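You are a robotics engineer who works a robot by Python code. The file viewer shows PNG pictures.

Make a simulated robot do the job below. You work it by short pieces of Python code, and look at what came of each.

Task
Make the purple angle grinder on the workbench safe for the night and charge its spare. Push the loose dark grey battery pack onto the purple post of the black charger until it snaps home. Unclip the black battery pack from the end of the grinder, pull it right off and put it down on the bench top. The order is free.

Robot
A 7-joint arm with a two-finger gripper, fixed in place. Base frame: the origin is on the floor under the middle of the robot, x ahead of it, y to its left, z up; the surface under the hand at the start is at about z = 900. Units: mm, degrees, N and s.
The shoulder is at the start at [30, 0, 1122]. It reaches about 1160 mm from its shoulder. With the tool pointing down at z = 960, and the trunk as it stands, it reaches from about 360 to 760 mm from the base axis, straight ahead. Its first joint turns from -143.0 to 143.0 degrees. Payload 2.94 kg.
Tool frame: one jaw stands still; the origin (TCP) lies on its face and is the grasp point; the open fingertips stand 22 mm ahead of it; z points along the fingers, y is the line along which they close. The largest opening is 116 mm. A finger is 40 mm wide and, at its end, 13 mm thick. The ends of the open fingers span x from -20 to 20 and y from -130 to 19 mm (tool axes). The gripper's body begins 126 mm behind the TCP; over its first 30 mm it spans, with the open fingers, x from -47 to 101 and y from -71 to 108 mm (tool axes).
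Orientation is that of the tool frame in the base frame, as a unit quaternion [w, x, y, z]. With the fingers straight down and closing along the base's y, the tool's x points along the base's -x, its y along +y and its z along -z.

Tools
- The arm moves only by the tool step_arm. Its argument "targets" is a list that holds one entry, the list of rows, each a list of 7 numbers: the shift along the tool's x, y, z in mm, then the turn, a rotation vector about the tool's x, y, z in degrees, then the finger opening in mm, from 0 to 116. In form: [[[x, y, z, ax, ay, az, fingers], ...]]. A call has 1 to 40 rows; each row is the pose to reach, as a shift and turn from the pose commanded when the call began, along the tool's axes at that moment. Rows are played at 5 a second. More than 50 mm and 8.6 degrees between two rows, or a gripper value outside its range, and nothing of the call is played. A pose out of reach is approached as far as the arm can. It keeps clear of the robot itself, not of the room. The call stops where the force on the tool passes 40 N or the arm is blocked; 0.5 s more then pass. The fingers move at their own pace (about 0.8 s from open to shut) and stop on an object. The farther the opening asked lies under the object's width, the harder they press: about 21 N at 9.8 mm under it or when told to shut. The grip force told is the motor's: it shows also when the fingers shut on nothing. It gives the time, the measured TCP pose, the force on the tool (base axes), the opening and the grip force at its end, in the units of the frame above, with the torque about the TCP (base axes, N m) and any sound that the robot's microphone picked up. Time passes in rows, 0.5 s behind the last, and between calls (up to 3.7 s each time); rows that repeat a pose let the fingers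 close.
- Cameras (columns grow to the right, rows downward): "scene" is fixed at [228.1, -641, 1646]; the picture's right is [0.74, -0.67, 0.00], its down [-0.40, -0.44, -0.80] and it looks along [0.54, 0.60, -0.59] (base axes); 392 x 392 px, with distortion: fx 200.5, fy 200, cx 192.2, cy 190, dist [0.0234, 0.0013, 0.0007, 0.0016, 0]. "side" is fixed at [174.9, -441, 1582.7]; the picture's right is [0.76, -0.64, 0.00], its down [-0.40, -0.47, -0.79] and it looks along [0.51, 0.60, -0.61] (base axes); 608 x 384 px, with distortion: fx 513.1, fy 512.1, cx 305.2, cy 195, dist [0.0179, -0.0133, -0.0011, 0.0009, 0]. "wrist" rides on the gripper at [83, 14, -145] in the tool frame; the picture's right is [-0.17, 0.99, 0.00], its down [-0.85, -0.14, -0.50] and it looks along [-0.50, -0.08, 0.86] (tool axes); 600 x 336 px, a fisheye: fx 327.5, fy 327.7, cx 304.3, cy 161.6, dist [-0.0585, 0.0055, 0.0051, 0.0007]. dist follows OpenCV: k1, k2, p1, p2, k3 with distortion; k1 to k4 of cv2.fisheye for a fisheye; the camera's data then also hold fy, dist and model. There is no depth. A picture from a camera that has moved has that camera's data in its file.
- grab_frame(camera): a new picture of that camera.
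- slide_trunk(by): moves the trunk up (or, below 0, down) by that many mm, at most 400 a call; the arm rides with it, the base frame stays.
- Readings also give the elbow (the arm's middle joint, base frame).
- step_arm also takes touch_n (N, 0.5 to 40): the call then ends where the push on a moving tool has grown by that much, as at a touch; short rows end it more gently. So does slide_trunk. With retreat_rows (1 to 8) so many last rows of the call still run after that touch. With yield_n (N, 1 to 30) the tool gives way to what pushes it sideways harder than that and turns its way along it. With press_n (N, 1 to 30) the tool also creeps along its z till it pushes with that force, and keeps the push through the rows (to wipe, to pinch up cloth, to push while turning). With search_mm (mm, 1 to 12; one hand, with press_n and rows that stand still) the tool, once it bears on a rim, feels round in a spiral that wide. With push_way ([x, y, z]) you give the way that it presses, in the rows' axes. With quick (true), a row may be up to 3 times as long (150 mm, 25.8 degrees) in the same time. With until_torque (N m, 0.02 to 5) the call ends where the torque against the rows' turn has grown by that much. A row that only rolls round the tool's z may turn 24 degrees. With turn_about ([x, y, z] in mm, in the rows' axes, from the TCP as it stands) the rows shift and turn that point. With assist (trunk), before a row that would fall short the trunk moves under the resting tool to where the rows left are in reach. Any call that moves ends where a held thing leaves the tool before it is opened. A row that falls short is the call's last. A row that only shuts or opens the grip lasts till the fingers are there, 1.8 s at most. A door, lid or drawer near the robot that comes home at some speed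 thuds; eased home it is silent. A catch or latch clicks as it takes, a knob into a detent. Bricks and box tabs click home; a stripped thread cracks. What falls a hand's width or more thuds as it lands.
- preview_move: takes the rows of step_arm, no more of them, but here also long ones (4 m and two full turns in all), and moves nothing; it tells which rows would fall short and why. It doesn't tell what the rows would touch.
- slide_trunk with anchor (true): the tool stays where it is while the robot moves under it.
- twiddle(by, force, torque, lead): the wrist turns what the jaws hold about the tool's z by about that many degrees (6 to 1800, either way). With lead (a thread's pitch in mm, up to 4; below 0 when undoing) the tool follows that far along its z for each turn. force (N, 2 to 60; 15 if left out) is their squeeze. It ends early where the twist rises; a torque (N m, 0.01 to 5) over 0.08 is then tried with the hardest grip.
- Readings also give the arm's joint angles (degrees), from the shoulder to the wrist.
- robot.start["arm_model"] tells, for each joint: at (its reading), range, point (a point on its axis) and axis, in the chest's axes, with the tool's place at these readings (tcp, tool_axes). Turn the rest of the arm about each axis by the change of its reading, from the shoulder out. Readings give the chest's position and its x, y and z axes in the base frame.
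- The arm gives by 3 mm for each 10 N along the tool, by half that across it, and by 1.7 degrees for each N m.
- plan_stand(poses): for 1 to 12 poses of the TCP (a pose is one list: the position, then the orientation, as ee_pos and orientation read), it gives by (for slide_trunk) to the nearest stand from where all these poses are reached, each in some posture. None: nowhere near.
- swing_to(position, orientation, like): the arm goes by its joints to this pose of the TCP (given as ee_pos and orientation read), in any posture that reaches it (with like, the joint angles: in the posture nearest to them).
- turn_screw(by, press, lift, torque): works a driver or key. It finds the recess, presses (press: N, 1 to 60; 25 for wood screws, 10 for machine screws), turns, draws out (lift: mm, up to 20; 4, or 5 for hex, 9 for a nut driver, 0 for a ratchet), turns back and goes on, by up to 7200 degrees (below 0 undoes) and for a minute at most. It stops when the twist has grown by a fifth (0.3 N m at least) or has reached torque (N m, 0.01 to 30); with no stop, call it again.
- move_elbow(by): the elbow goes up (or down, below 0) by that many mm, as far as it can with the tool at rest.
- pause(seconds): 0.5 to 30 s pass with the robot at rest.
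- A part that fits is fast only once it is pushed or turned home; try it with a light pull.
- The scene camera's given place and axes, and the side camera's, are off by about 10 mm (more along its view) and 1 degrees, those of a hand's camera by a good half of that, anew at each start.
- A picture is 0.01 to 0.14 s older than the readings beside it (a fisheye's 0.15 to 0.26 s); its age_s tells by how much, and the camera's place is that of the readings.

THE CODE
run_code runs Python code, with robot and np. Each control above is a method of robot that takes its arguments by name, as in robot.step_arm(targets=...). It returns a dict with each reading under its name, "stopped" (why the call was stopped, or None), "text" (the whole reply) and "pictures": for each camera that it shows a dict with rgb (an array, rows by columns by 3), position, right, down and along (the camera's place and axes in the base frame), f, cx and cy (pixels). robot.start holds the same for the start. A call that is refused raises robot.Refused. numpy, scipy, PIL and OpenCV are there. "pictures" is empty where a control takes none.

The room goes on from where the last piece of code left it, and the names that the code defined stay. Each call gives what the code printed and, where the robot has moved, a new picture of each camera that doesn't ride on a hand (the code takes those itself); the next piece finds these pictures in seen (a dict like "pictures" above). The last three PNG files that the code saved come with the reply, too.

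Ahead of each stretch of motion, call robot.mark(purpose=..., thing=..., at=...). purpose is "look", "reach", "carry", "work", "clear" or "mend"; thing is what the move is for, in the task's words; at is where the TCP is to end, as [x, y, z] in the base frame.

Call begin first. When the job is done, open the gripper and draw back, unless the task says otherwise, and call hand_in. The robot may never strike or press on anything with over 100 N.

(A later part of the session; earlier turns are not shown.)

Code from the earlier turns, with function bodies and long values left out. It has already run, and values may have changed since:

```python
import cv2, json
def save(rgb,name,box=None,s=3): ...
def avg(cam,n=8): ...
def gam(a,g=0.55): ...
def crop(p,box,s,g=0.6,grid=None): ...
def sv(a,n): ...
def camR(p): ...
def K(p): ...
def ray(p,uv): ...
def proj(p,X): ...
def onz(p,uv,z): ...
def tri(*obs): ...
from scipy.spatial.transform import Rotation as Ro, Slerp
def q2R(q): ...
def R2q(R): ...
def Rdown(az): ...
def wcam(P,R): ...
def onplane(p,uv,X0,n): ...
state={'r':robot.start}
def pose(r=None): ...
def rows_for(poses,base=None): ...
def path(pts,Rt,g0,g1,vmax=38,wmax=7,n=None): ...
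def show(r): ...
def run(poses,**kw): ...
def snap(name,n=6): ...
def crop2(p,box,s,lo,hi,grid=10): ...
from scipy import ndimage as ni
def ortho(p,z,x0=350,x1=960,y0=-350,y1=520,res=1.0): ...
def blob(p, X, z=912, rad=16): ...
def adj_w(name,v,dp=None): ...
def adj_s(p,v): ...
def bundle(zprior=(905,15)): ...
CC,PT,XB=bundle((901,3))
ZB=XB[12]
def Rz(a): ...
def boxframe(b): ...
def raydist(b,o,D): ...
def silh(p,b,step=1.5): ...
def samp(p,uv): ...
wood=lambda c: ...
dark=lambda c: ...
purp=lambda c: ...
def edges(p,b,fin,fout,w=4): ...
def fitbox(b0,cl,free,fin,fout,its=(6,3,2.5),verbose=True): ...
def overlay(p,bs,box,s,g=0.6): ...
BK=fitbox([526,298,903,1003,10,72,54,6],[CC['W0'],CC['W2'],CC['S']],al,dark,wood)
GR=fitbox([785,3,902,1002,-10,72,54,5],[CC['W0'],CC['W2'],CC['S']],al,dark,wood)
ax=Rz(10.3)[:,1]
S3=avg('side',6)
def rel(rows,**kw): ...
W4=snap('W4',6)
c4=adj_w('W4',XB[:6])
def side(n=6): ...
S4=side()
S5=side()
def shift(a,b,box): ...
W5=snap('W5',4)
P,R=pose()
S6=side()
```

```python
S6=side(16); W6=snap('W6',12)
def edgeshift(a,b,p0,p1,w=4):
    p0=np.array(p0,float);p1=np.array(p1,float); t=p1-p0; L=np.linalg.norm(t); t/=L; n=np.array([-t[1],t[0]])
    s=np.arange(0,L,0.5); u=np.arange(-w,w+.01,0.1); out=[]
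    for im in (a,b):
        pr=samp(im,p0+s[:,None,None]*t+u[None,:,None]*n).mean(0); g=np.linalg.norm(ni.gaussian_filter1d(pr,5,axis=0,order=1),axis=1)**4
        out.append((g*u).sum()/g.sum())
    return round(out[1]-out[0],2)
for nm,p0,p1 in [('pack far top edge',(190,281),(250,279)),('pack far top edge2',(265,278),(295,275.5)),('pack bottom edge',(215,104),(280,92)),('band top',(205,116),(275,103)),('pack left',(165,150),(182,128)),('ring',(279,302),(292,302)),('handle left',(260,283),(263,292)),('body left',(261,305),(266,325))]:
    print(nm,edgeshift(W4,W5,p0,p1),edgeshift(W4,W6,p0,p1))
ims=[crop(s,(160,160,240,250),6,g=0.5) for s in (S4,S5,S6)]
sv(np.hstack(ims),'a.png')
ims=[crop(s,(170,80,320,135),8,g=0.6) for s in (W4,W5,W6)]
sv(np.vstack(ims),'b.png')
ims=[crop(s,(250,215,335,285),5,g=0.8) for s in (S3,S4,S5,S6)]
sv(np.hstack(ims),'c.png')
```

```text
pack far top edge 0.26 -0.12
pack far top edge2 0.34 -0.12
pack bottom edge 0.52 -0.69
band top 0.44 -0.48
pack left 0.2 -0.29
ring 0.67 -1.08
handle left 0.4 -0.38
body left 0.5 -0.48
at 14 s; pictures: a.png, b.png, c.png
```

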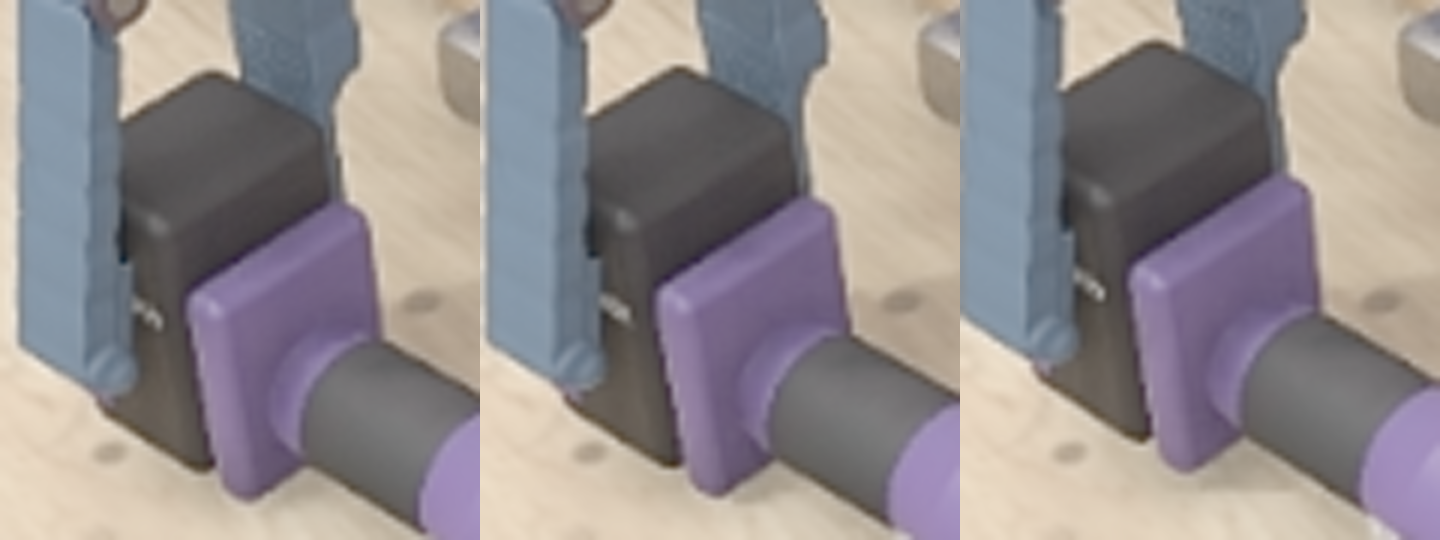

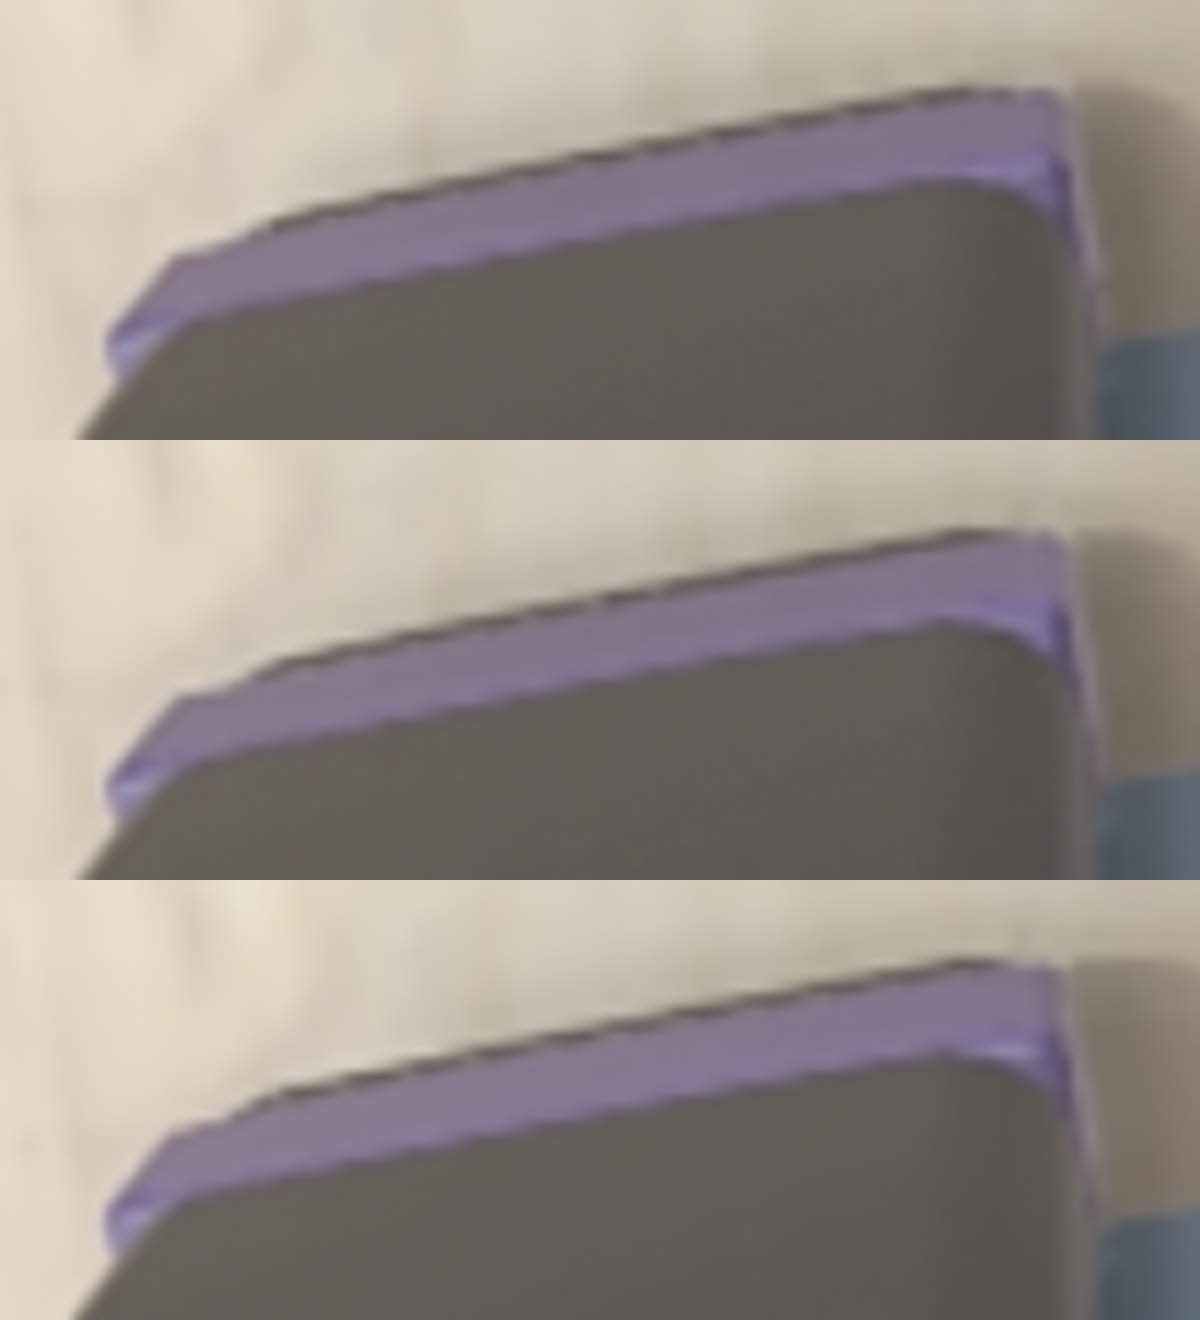

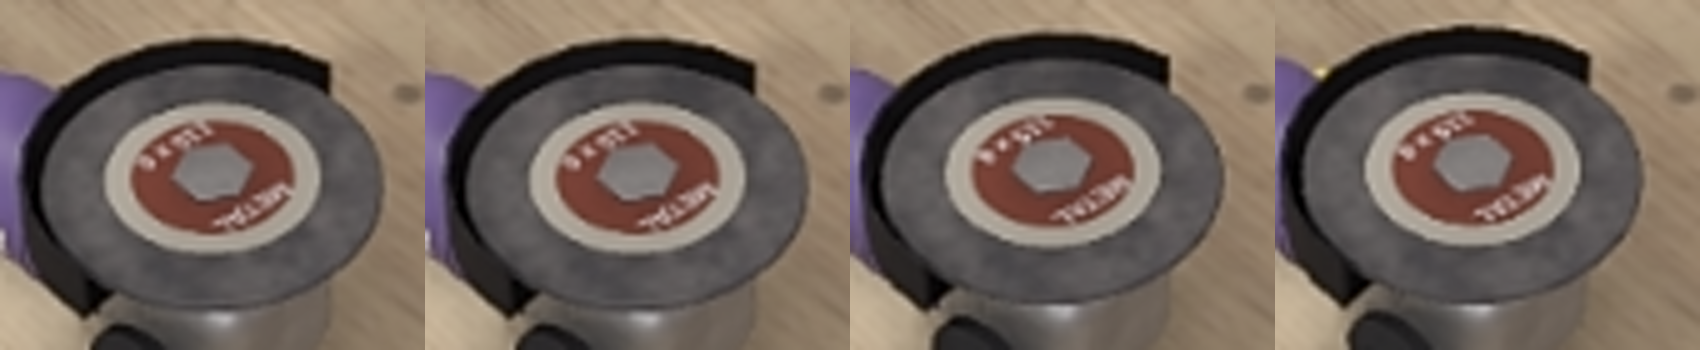

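```python
P,R=pose()
robot.mark(purpose='work',thing='black battery pack: unclip it from the grinder',at=(P+[0,0,3]).round(1).tolist())
rel([[0,0,-4*s,0,-3.2*s,0,0] for s in (.12,.3,.5,.7,.88,1,1,1)])
S7=side(); 
print('disc',shift(S6,S7,(255,220,330,280)),'plate',shift(S6,S7,(198,205,235,248)))
sv(overlay(S7,[BK],(140,130,340,340),5,g=0.7),'b.png')
W7=snap('W7',4); sv(crop(W7,(80,60,400,336),3.5,g=0.7,grid=10),'a.png')
```

```text
{'stopped': None, 'time': 15.7, 'ee_pos': [555.8, 297.5, 980.5], 'orientation': [0.024, 0.642, 0.766, -0.019], 'ft_force': [0.2, 0.3, -0.5], 'moment': [0.0, -0.03, -0.02], 'finger_gap': 83.6, 'finger_force': 0.1}
   >> mean force: [-0.25, 0.33, -0.13]
disc [-2.21 -0.5 ] plate [-1.55  1.78]
at 16 s; pictures: scene, side, b.png, a.png
```

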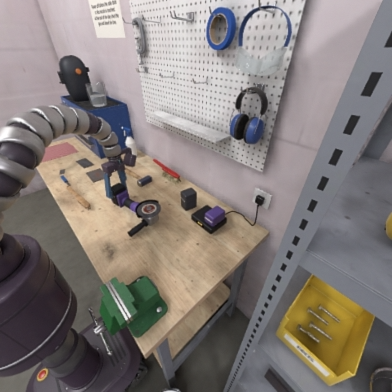

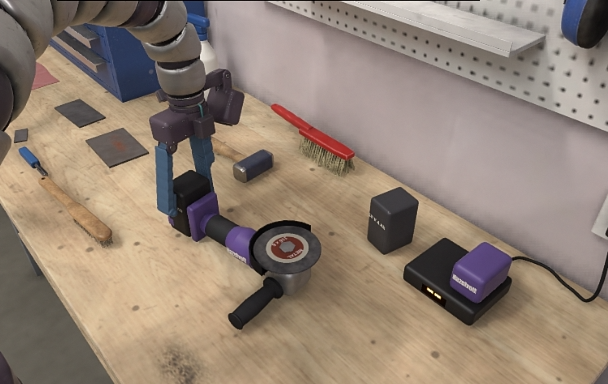

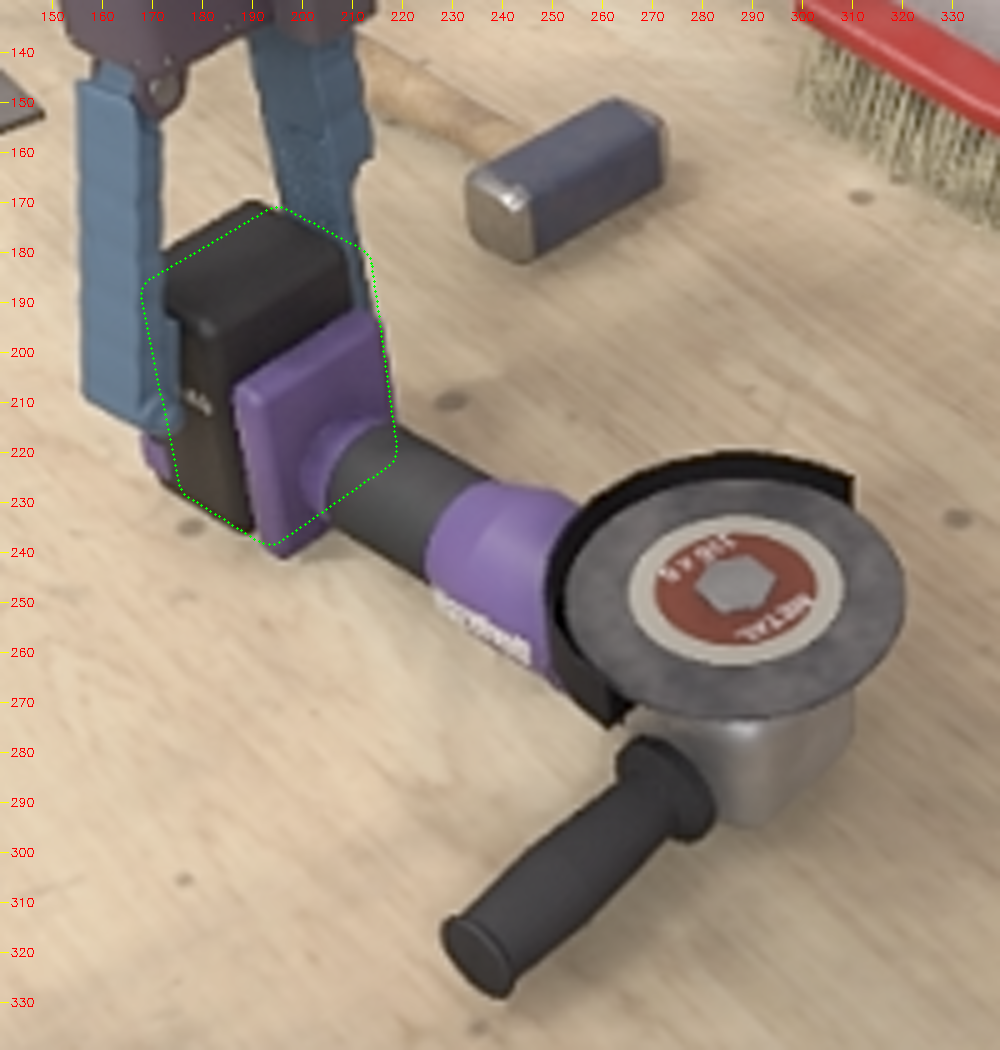

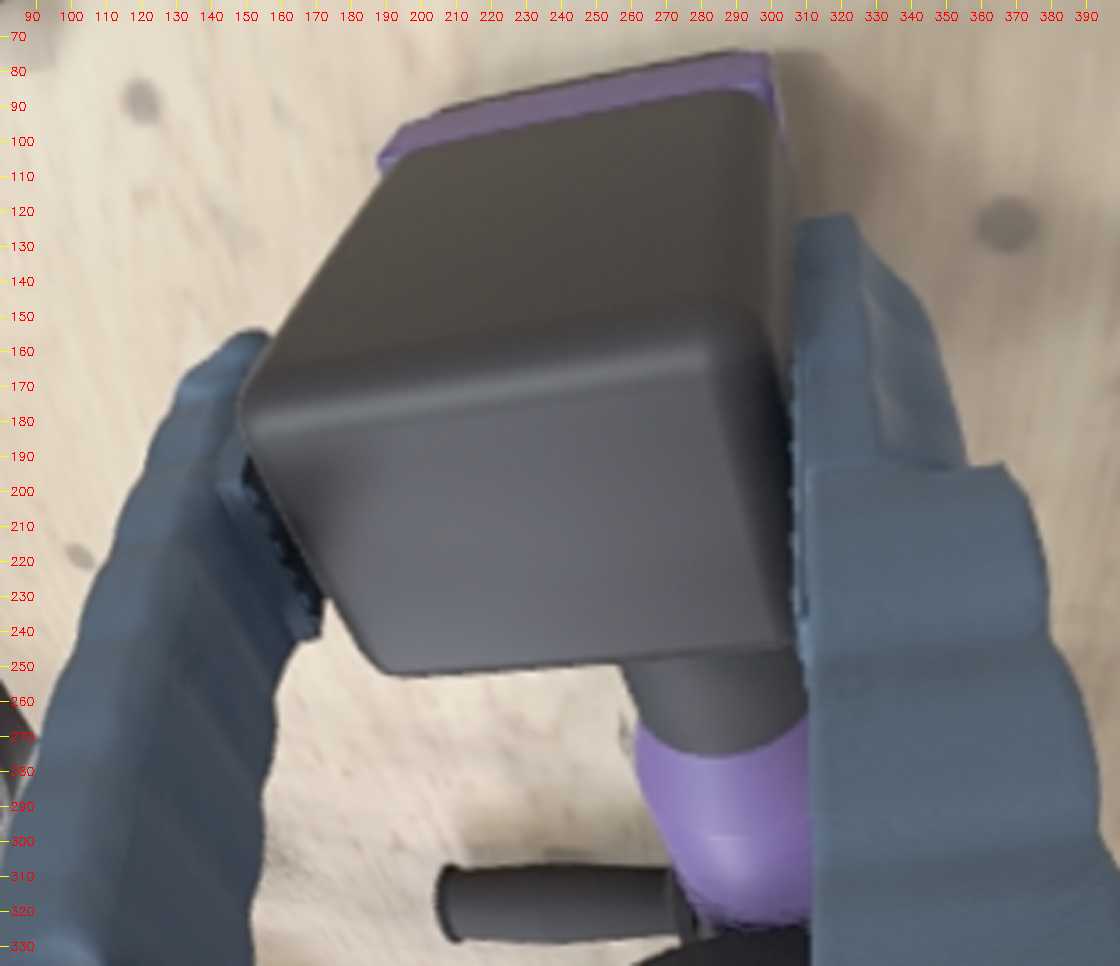

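```python
print(state['r']['text']); print({k:v for k,v in state['r'].items() if k not in('pictures','text')})
c7=adj_w('W7',XB[:6])
BK2=fitbox(BK+np.r_[-4,10,0,0,0,0,0,0],[c7,S7],[0,1,4],dark,wood,its=(8,4,3))
sv(overlay(c7,[BK2],(0,0,600,336),2.5,g=0.7),'a.png')
sv(overlay(S7,[BK2],(140,80,260,250),7,g=0.6),'b.png')
```

```text
time: 15.7
ee_pos: [555.8, 297.5, 980.5]
orientation: [0.024, 0.642, 0.766, -0.019]
ft_force: [0.2, 0.3, -0.5]
mean force: [-0.25, 0.33, -0.13]
moment: [0.0, -0.03, -0.02]
finger_gap: 83.6
finger_force: 0.1
joint angles: [-1.4, 19.1, -23.4, 12.8, 22.4, 22.0, 113.0]
elbow: [392.0, 217.1, 1414.4]
joints allow a turn about the tool's z of: [60.0, -290.0]
trunk travel left (down, up): [-300.0, 190.0]
chest position: [2.6, 2.1, 1206.0]
chest axes: [[1.0, 0.0001, -0.0019], [-0.0001, 1.0, -0.0012], [0.0019, 0.0012, 1.0]]
{'stopped': None, 'time': 15.7, 'ee_pos': [555.8, 297.5, 980.5], 'orientation': [0.024, 0.642, 0.766, -0.019], 'ft_force': [0.2, 0.3, -0.5], 'mean force': [-0.25, 0.33, -0.13], 'moment': [0.0, -0.03, -0.02], 'finger_gap': 83.6, 'finger_force': 0.1, 'joint angles': [-1.4, 19.1, -23.4, 12.8, 22.4, 22.0, 113.0], 'elbow': [392.0, 217.1, 1414.4], "joints allow a turn about the tool's z of": [60.0, -290.0], 'trunk travel left (down, up)': [-300.0, 190.0], 'chest position': [2.6, 2.1, 1206.0], 'chest axes': [[1.0, 0.0001, -0.0019], [-0.0001, 1.0, -0.0012], [0.0019, 0.0012, 1.0]]}
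[ 517.16  291.2   904.34 1012.12   11.12   72.78   57.25    7.94] rms 0.46 [171, 36]
at 16 s; pictures: a.png, b.png
```

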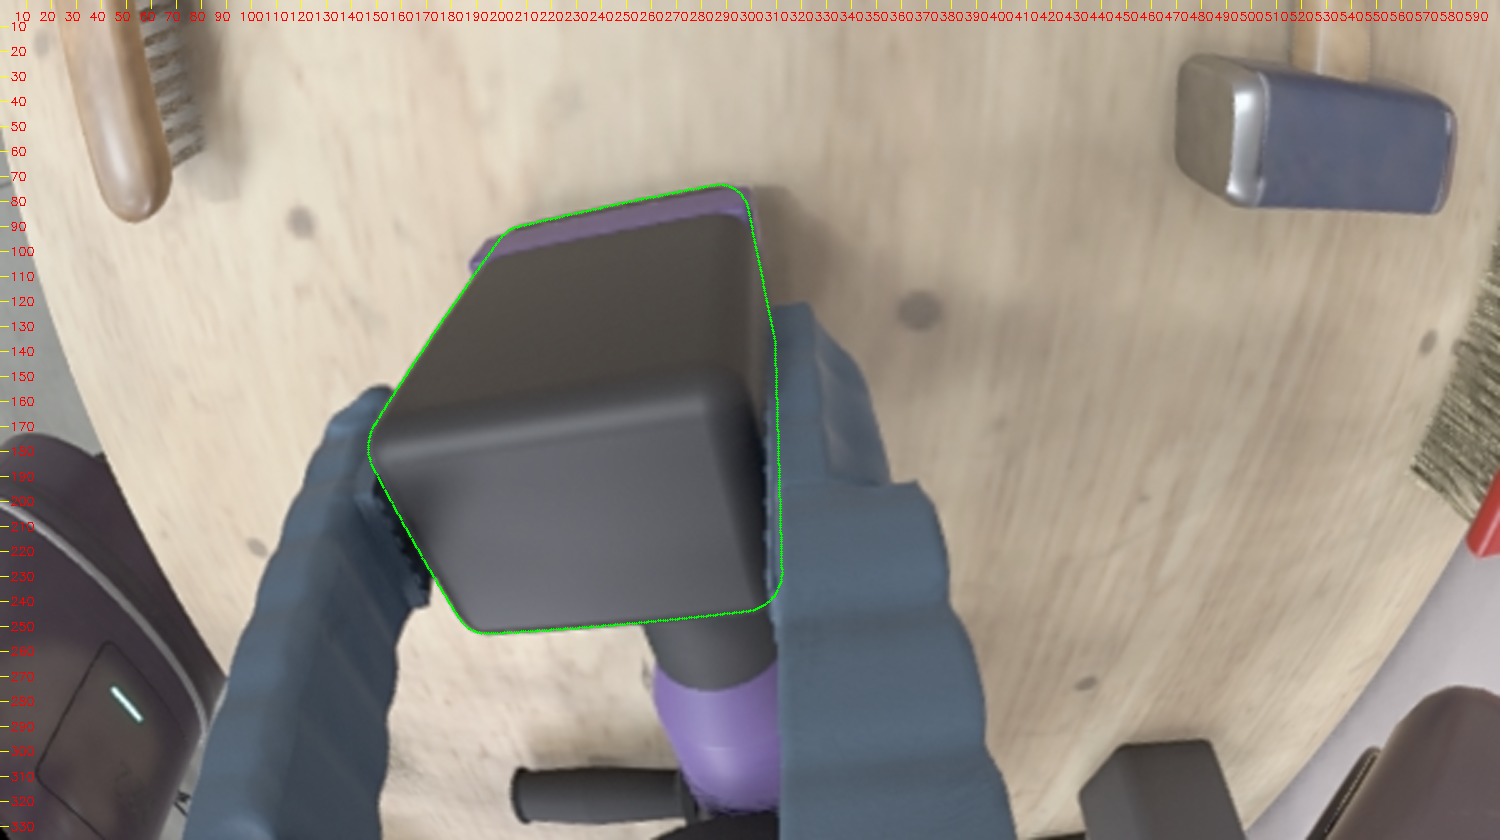

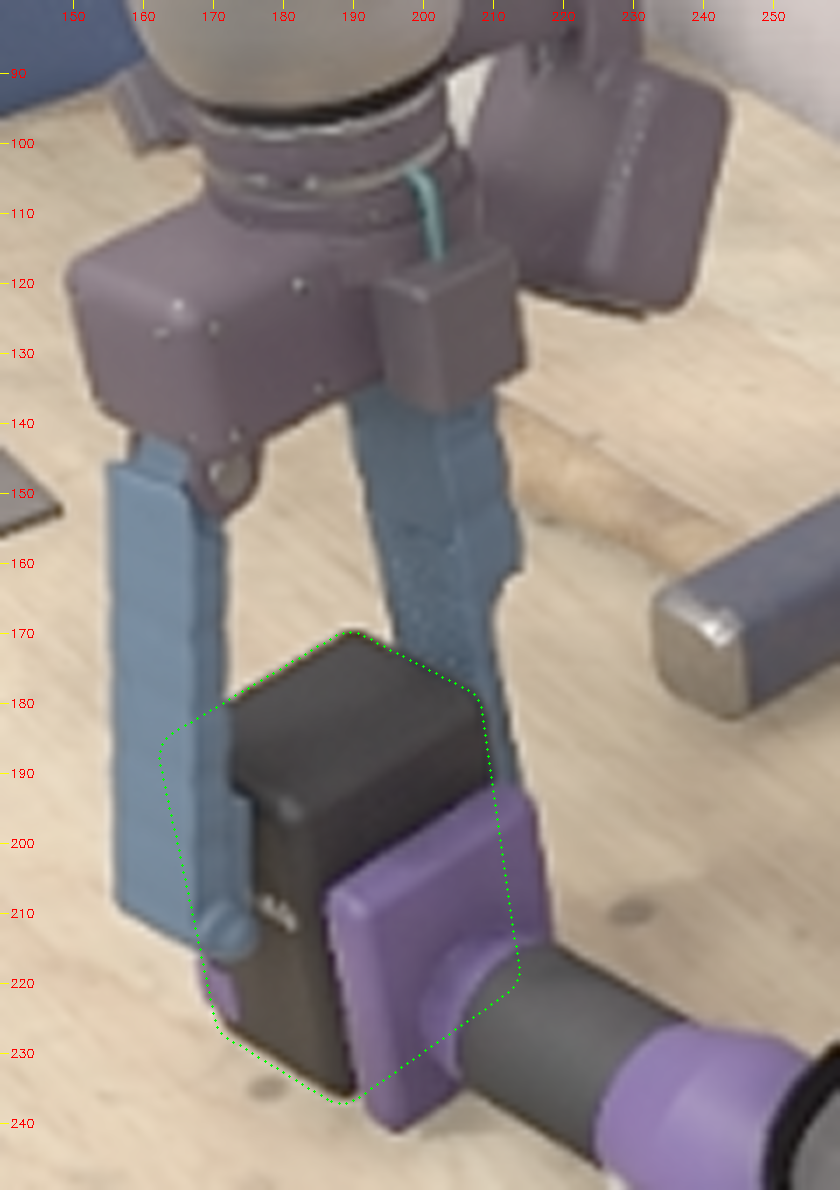

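```python
ux=Rz(11)[:,0]; ax=Rz(11)[:,1]
Gk=np.r_[BK2[:2],956]+ux*37.8+ax*1
print(Gk,(pose()[0]-Gk)@ux)
robot.mark(purpose='mend',thing='black battery pack: grip it again',at=Gk.round(1).tolist())
pp=path([Gk+ux*3+[0,0,14],Gk],Rdown(101),92,88,n=5)
rows=rows_for(pp); rows+= [rows[-1][:6]+[62]]*3
rel(rows)
S8=side(); W8=snap('W8',4)
sv(overlay(adj_w('W8',XB[:6]),[BK2],(80,60,400,336),3.5,g=0.7),'a.png')
```

```text
[554.07 299.4  956.  ] 1.3323199470364466
{'stopped': None, 'time': 18.5, 'ee_pos': [555.4, 299.4, 956.8], 'orientation': [-0.001, 0.635, 0.772, 0.001], 'ft_force': [2.5, -0.5, 1.8], 'moment': [-0.01, -0.02, -0.15], 'finger_gap': 80.1, 'finger_force': 20.7}
   >> mean force: [2.58, -0.29, 2.23]
at 19 s; pictures: scene, side, a.png
```

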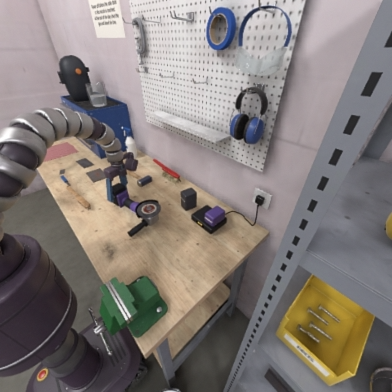

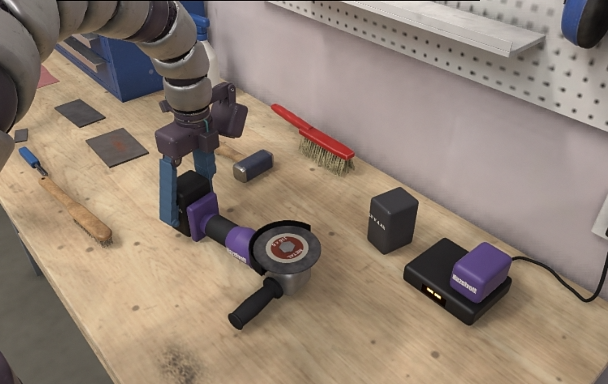

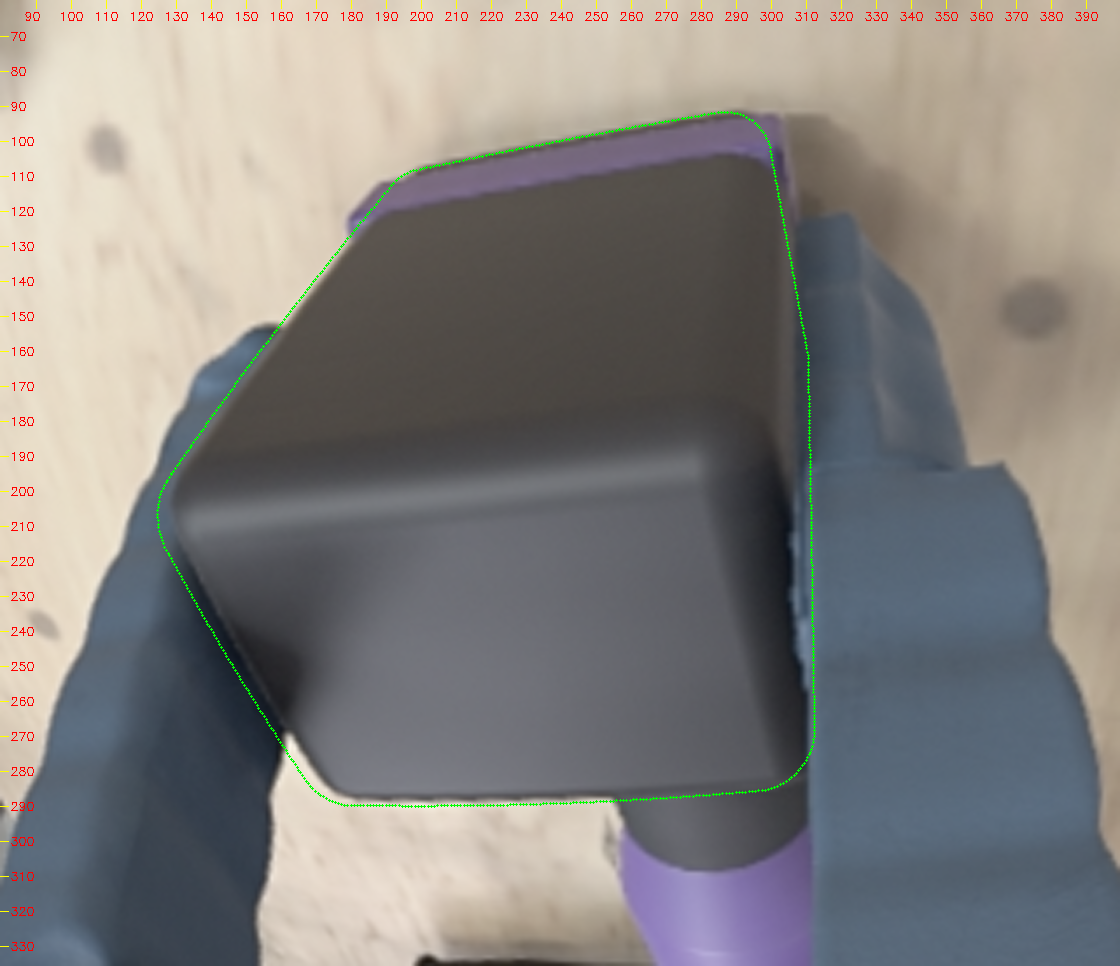

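```python
P,R=pose()
robot.mark(purpose='work',thing='black battery pack: unclip it from the grinder',at=(P+ax*13).round(1).tolist())
rel([[x,0,z,0,0,0,62] for x,z in ((0,3),(0.5,6),(2,7.5),(4.5,7.5),(7.5,7.5),(10.5,7.5),(13,7.5))])
S9=side(); 
print('disc',shift(S8,S9,(255,220,330,280)),'plate',shift(S8,S9,(196,205,233,248)))
sv(overlay(S9,[BK2],(140,130,340,340),5,g=0.7),'b.png')
W9=snap('W9',4); sv(crop(W9,(80,60,400,336),3.5,g=0.7,grid=10),'a.png')
```

```text
{'stopped': None, 'time': 20.1, 'ee_pos': [555.1, 309.0, 955.2], 'orientation': [-0.003, 0.634, 0.773, 0.001], 'ft_force': [0.3, -8.4, 20.6], 'moment': [0.09, -0.08, 0.17], 'finger_gap': 80.1, 'finger_force': 21.1}
disc [-2.82 -2.66] plate [-2.32 -1.97]
at 20 s; pictures: scene, side, b.png, a.png
```

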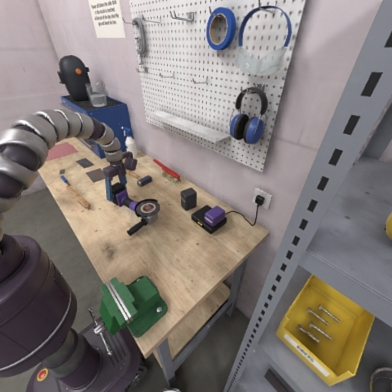

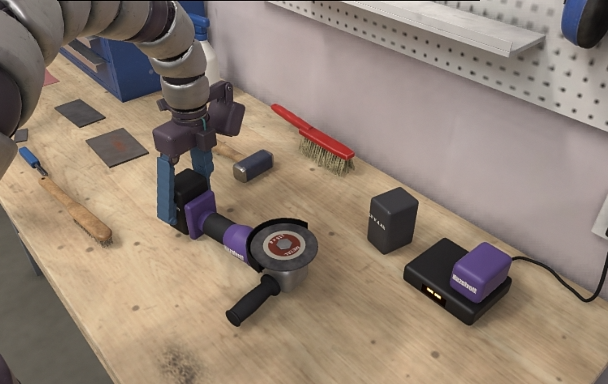

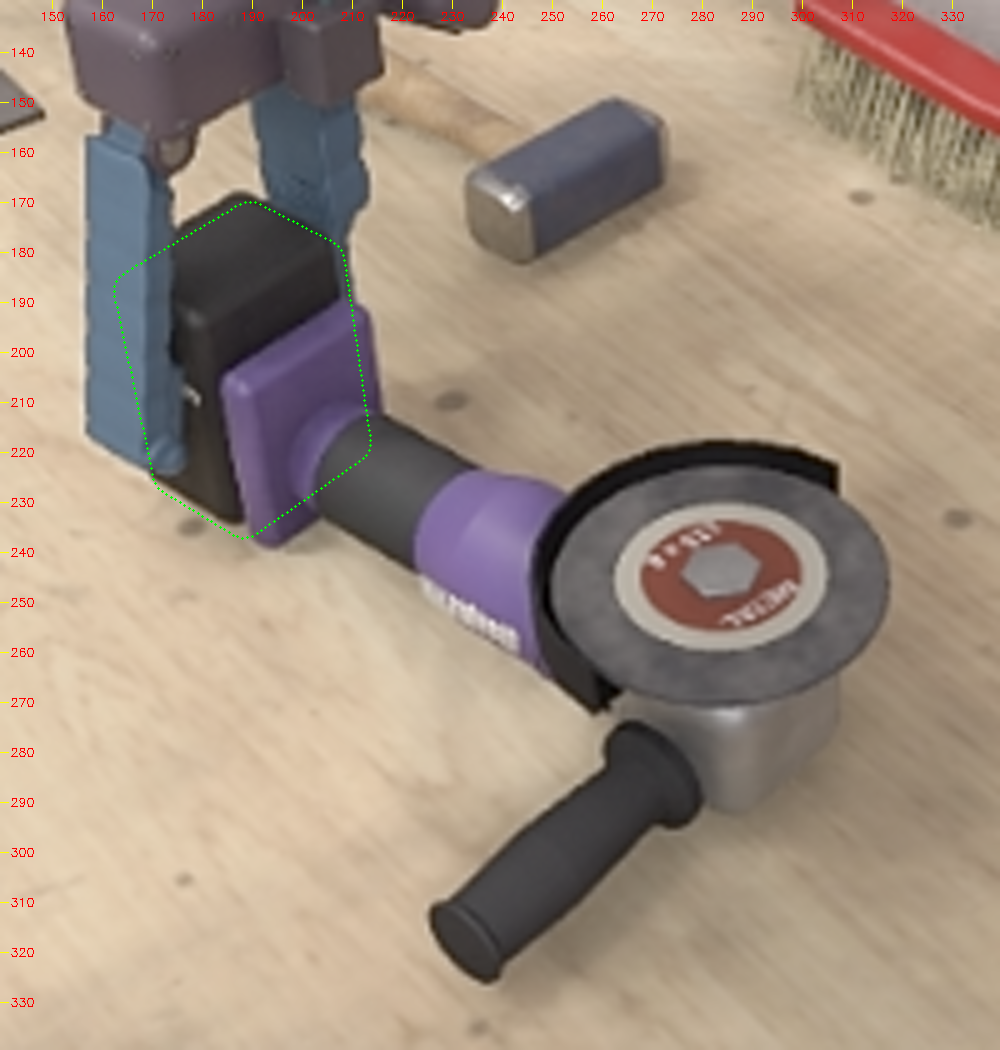

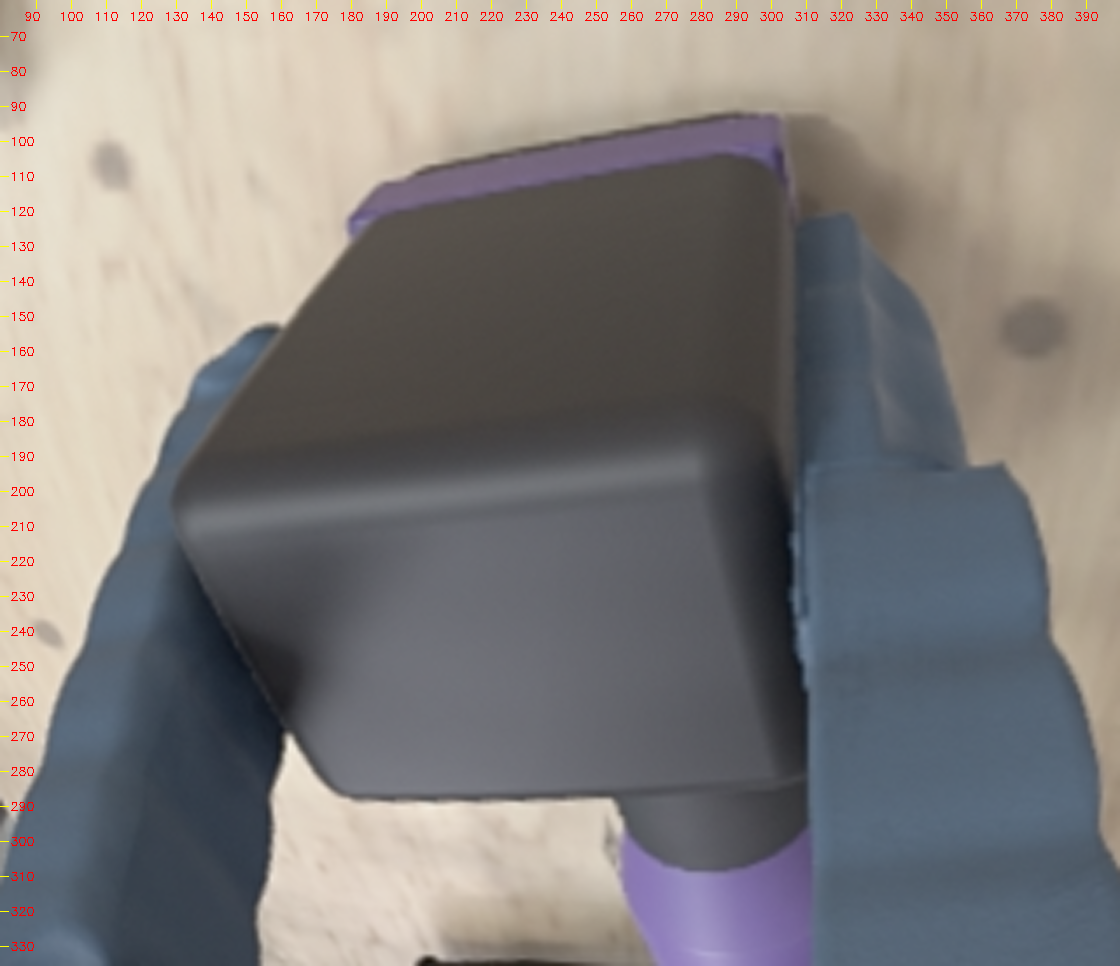

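```python
P,R=pose()
robot.mark(purpose='work',thing='black battery pack: unclip it from the grinder',at=(P-ax*24+[0,0,12]).round(1).tolist())
rows=[[-2,0,-4,0,0,0,62],[-7,0,-8,0,0,0,62],[-14,0,-9,0,0,0,62],[-21,0,-11,0,0,0,62],[-26,0,-14,0,-0.5,0,62],[-28,0,-18,0,-1.3,0,62],[-28,0,-22,0,-2.1,0,62],[-28,0,-25,0,-2.7,0,62],[-28,0,-26,0,-3,0,62]]
rel(rows)
S10=side(); 
sv(overlay(S10,[BK],(140,130,340,340),5,g=0.7),'b.png')
W10=snap('W10',4); sv(crop(W10,(80,60,400,336),3.5,g=0.7,grid=10),'a.png')
```

```text
{'stopped': None, 'time': 22.2, 'ee_pos': [559.9, 285.0, 968.6], 'orientation': [0.012, 0.638, 0.77, -0.002], 'ft_force': [-1.2, -0.7, -15.5], 'moment': [0.92, -0.19, -0.15], 'finger_gap': 80.3, 'finger_force': 21.1}
at 22 s; pictures: scene, side, b.png, a.png
```

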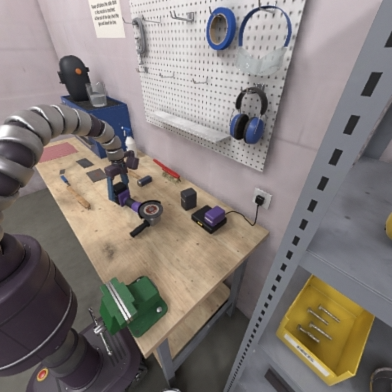

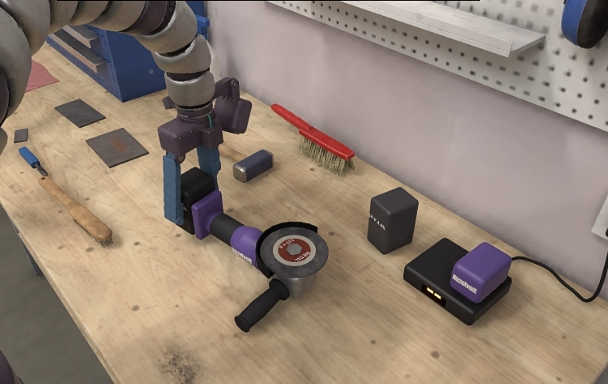

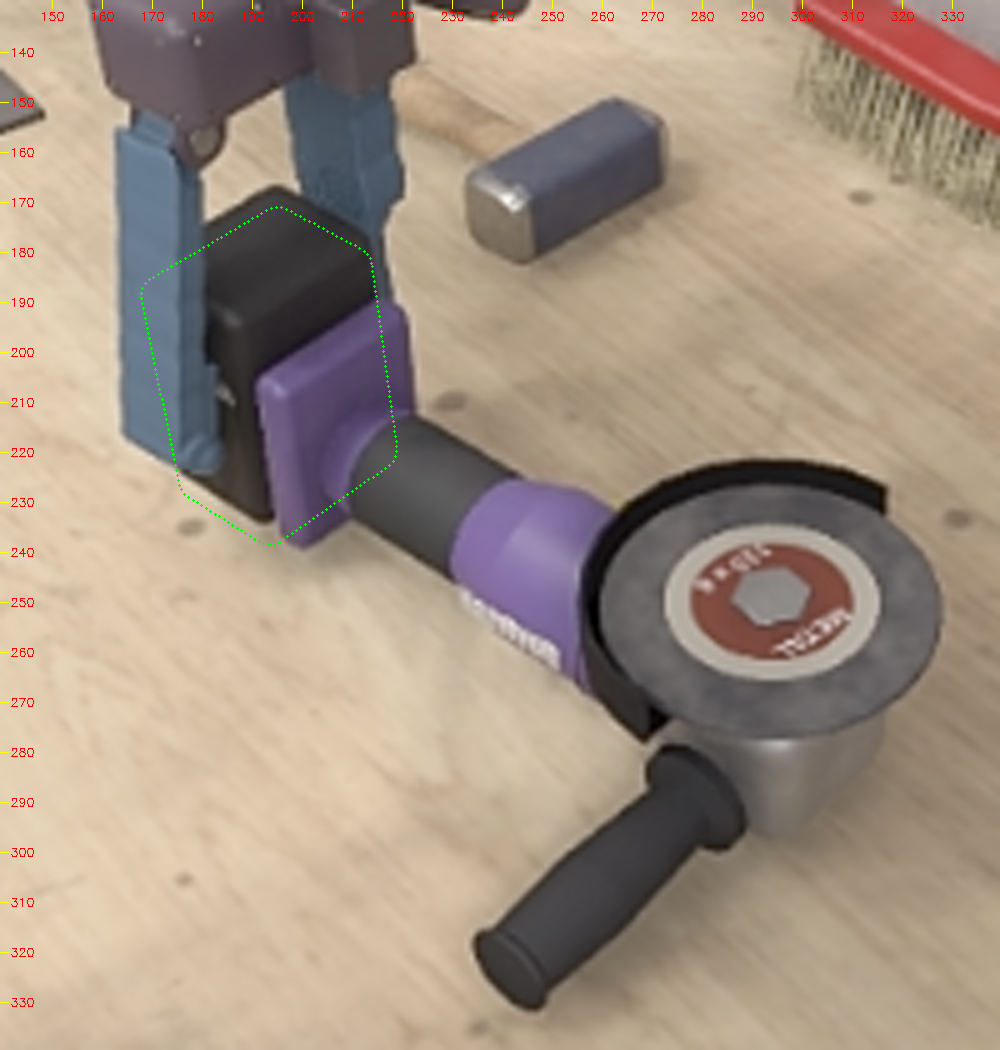

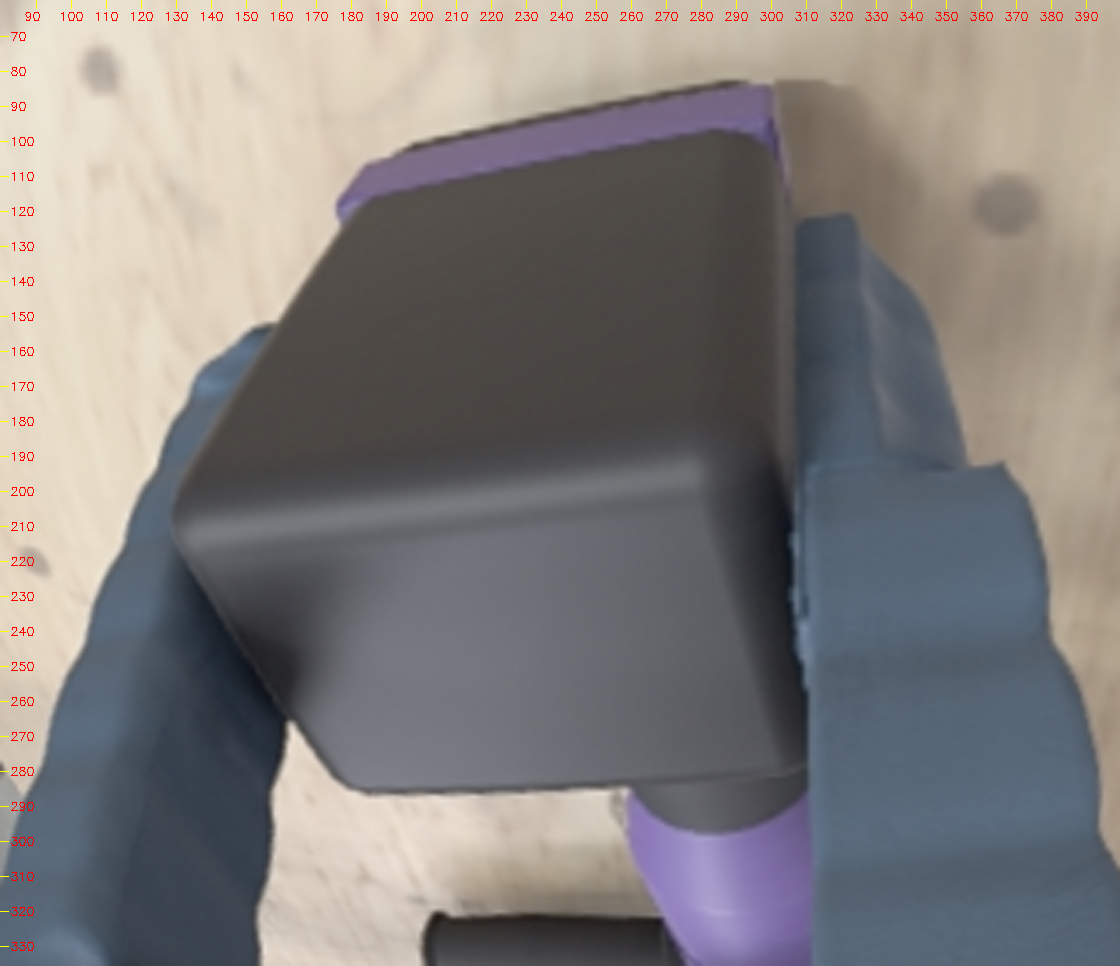

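```python
P,R=pose()
Rc=Rdown(101)@Ro.from_rotvec([0,-3,0],degrees=True).as_matrix()
robot.mark(purpose='work',thing='black battery pack: unclip it from the grinder',at=(P+ax*34+[0,0,-13]).round(1).tolist())
rows=[[*(Rc.T@(ax*a+[0,0,z])),0,t,0,62] for a,z,t in ((0,-5,-.2),(0,-12,-.5),(0,-19,-.8),(0,-24,-.9),(0,-26.5,-.9),(-36,-26.5,-.9),(36,-26.5,-.9),(36,-26.5,-.9),(36,-19,-.9))]
rel(rows,quick=True)
S11=side(); 
sv(overlay(S11,[BK],(130,130,350,350),5,g=0.7),'b.png')
W11=snap('W11',4); sv(crop(W11,(80,60,400,336),3.5,g=0.7,grid=10),'a.png')
```

```text
{'stopped': None, 'time': 24.4, 'ee_pos': [551.4, 320.7, 956.5], 'orientation': [0.029, 0.634, 0.772, -0.023], 'ft_force': [1.5, 0.4, -1.5], 'moment': [0.07, 0.02, 0.06], 'finger_gap': 80.3, 'finger_force': 20.6}
at 24 s; pictures: scene, side, b.png, a.png
```

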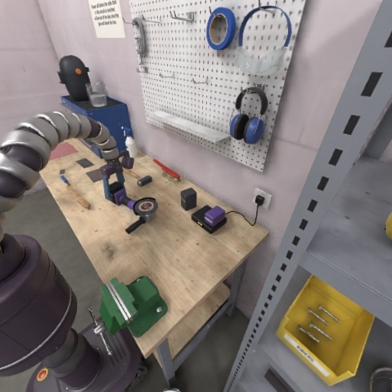

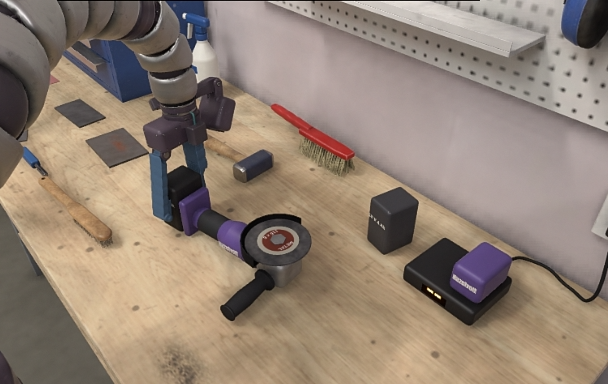

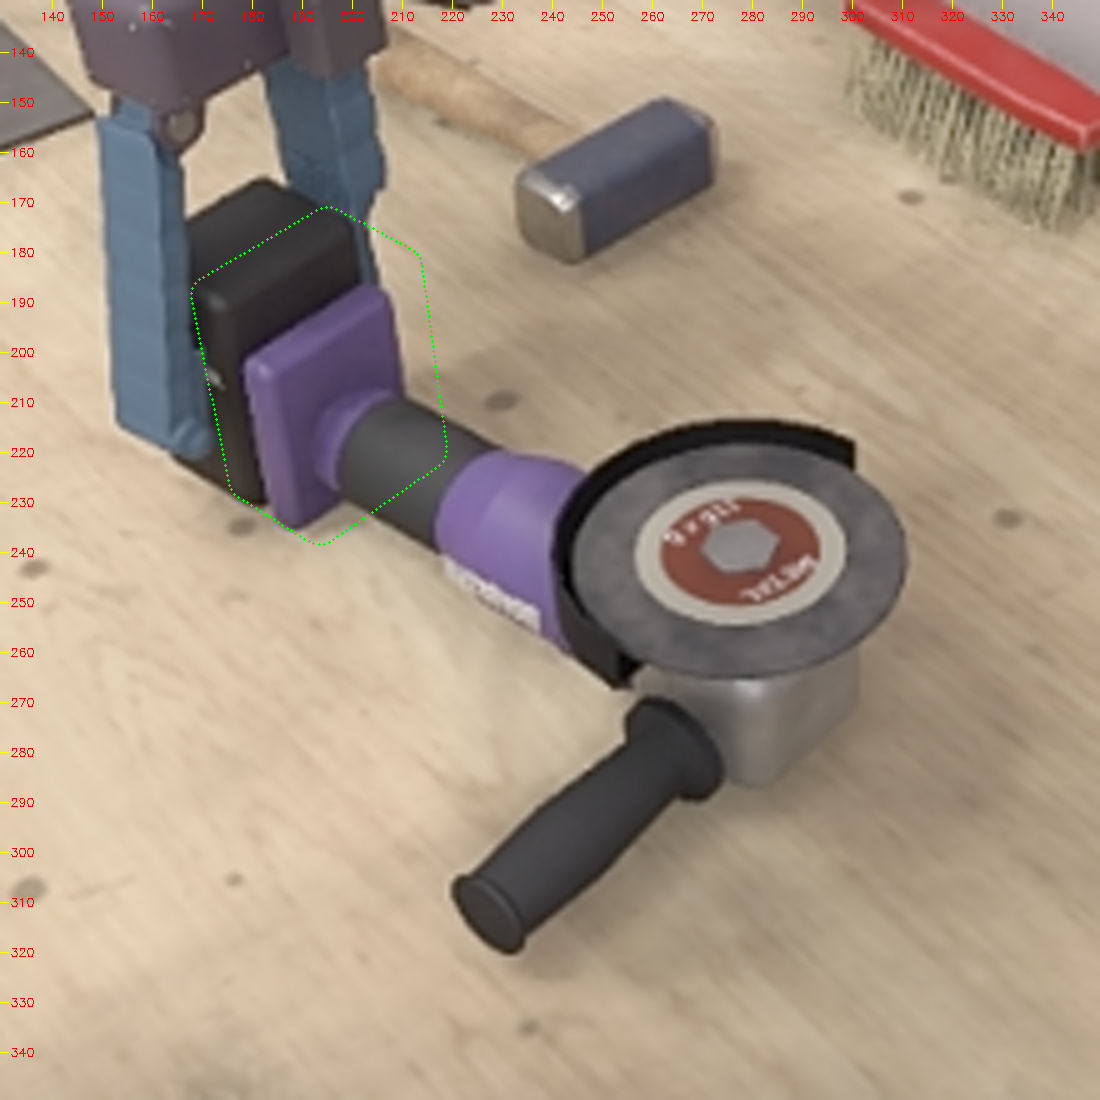

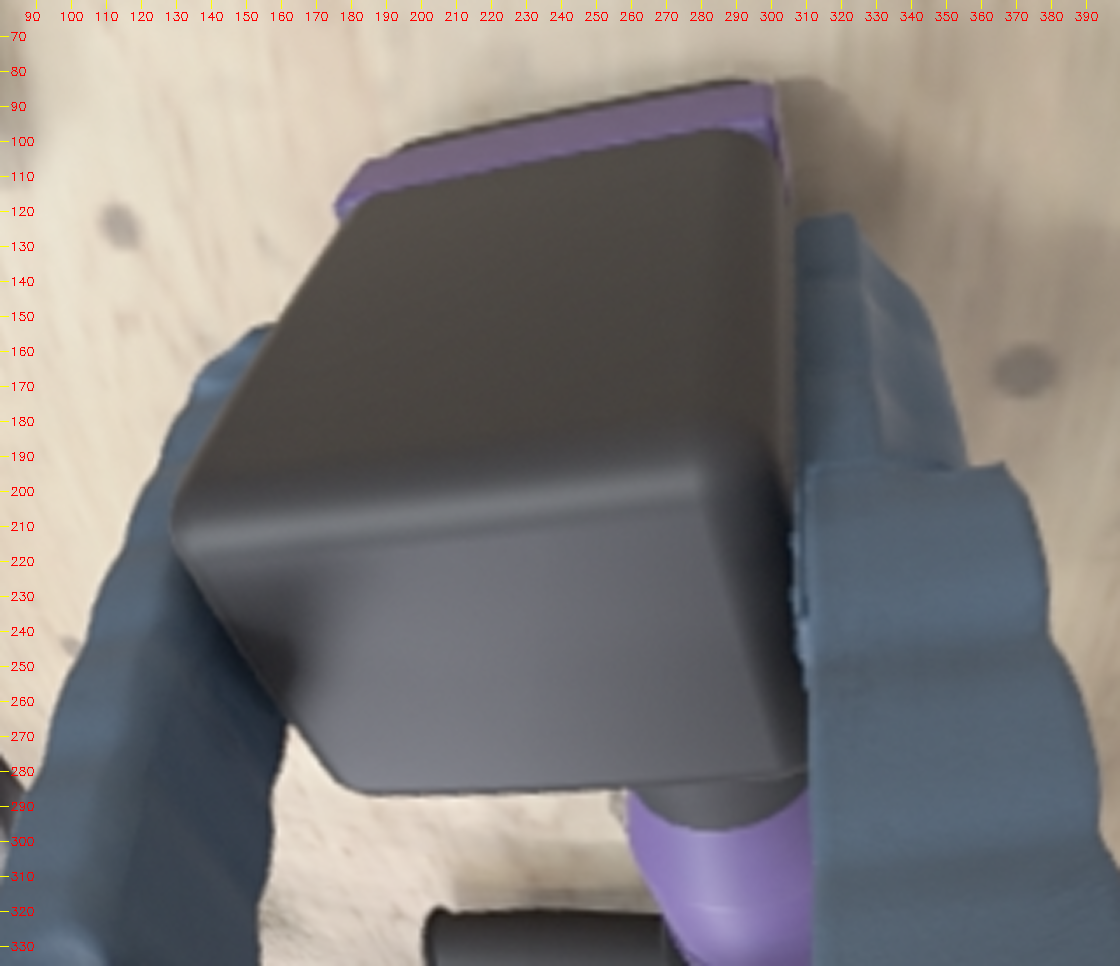

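```python
S=CC['S']
print('wall',onz(S,(410,185),ZB),onz(S,(520,250),ZB))
sv(crop(S11,(300,0,608,150),5,g=1.0,grid=20),'a.png')
for xw in (935,945):
    a=onplane(S,(545,36),[xw,0,0],[1,0,0]); print('shelf back corner',a,'front',onz(S,(508,53),a[2]),onz(S,(400,14),a[2]))
    print('muffs',onplane(S,(585,47),[xw-35,0,0],[1,0,0]))
uy=Rz(GR[4])[:,1]
Gg=np.r_[GR[:2],980]+uy*28
Gc=np.array([781.2,-160.5+56,1018])
poses=[[*Gg,*R2q(Rdown(170.3))],[*(Gg+[0,0,80]),*R2q(Rdown(170.3))],[*Gc,*R2q(Rdown(180.2))],[*(Gc+[0,0,70]),*R2q(Rdown(180.2))]]
print(robot.plan_stand(poses=[[float(v) for v in p] for p in poses])['text'])
P,R=pose()
print(robot.preview_move(targets=[rows_for([(P+[0,0,120],Rdown(101),100),(Gg+[0,0,100],Rdown(170.3),90),(Gg,Rdown(170.3),90),(Gg+[0,0,100],Rdown(170.3),90),(Gc+[0,0,70],Rdown(180),90),(Gc,Rdown(180),90)])])['text'])
```

```text
wall [955.12  93.02 901.66] [ 951.62 -179.14  901.66]
shelf back corner [ 935.   -115.07 1304.  ] front [ 837.61 -114.35 1304.  ] [ 848.99   90.94 1304.  ]
muffs [ 900.   -187.58 1317.99]
shelf back corner [ 945.   -110.68 1300.28] front [ 846.32 -109.94 1300.28] [ 857.85   98.05 1300.28]
muffs [ 910.   -183.98 1314.28]
by: None
would fall short: row 2, 3, 4, 5, 6 (row 2: joint 6 at its end (1 is at the shoulder); short by 61.0 mm and 12.0 degrees; no clear posture reaches the last pose from here; it does with the tool turned by [11.0, -11.0, 0.0] degrees about the base axes; with assist the robot looks for a place from which the rows are in reach)
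at 24 s; pictures: scene, side, a.png
```

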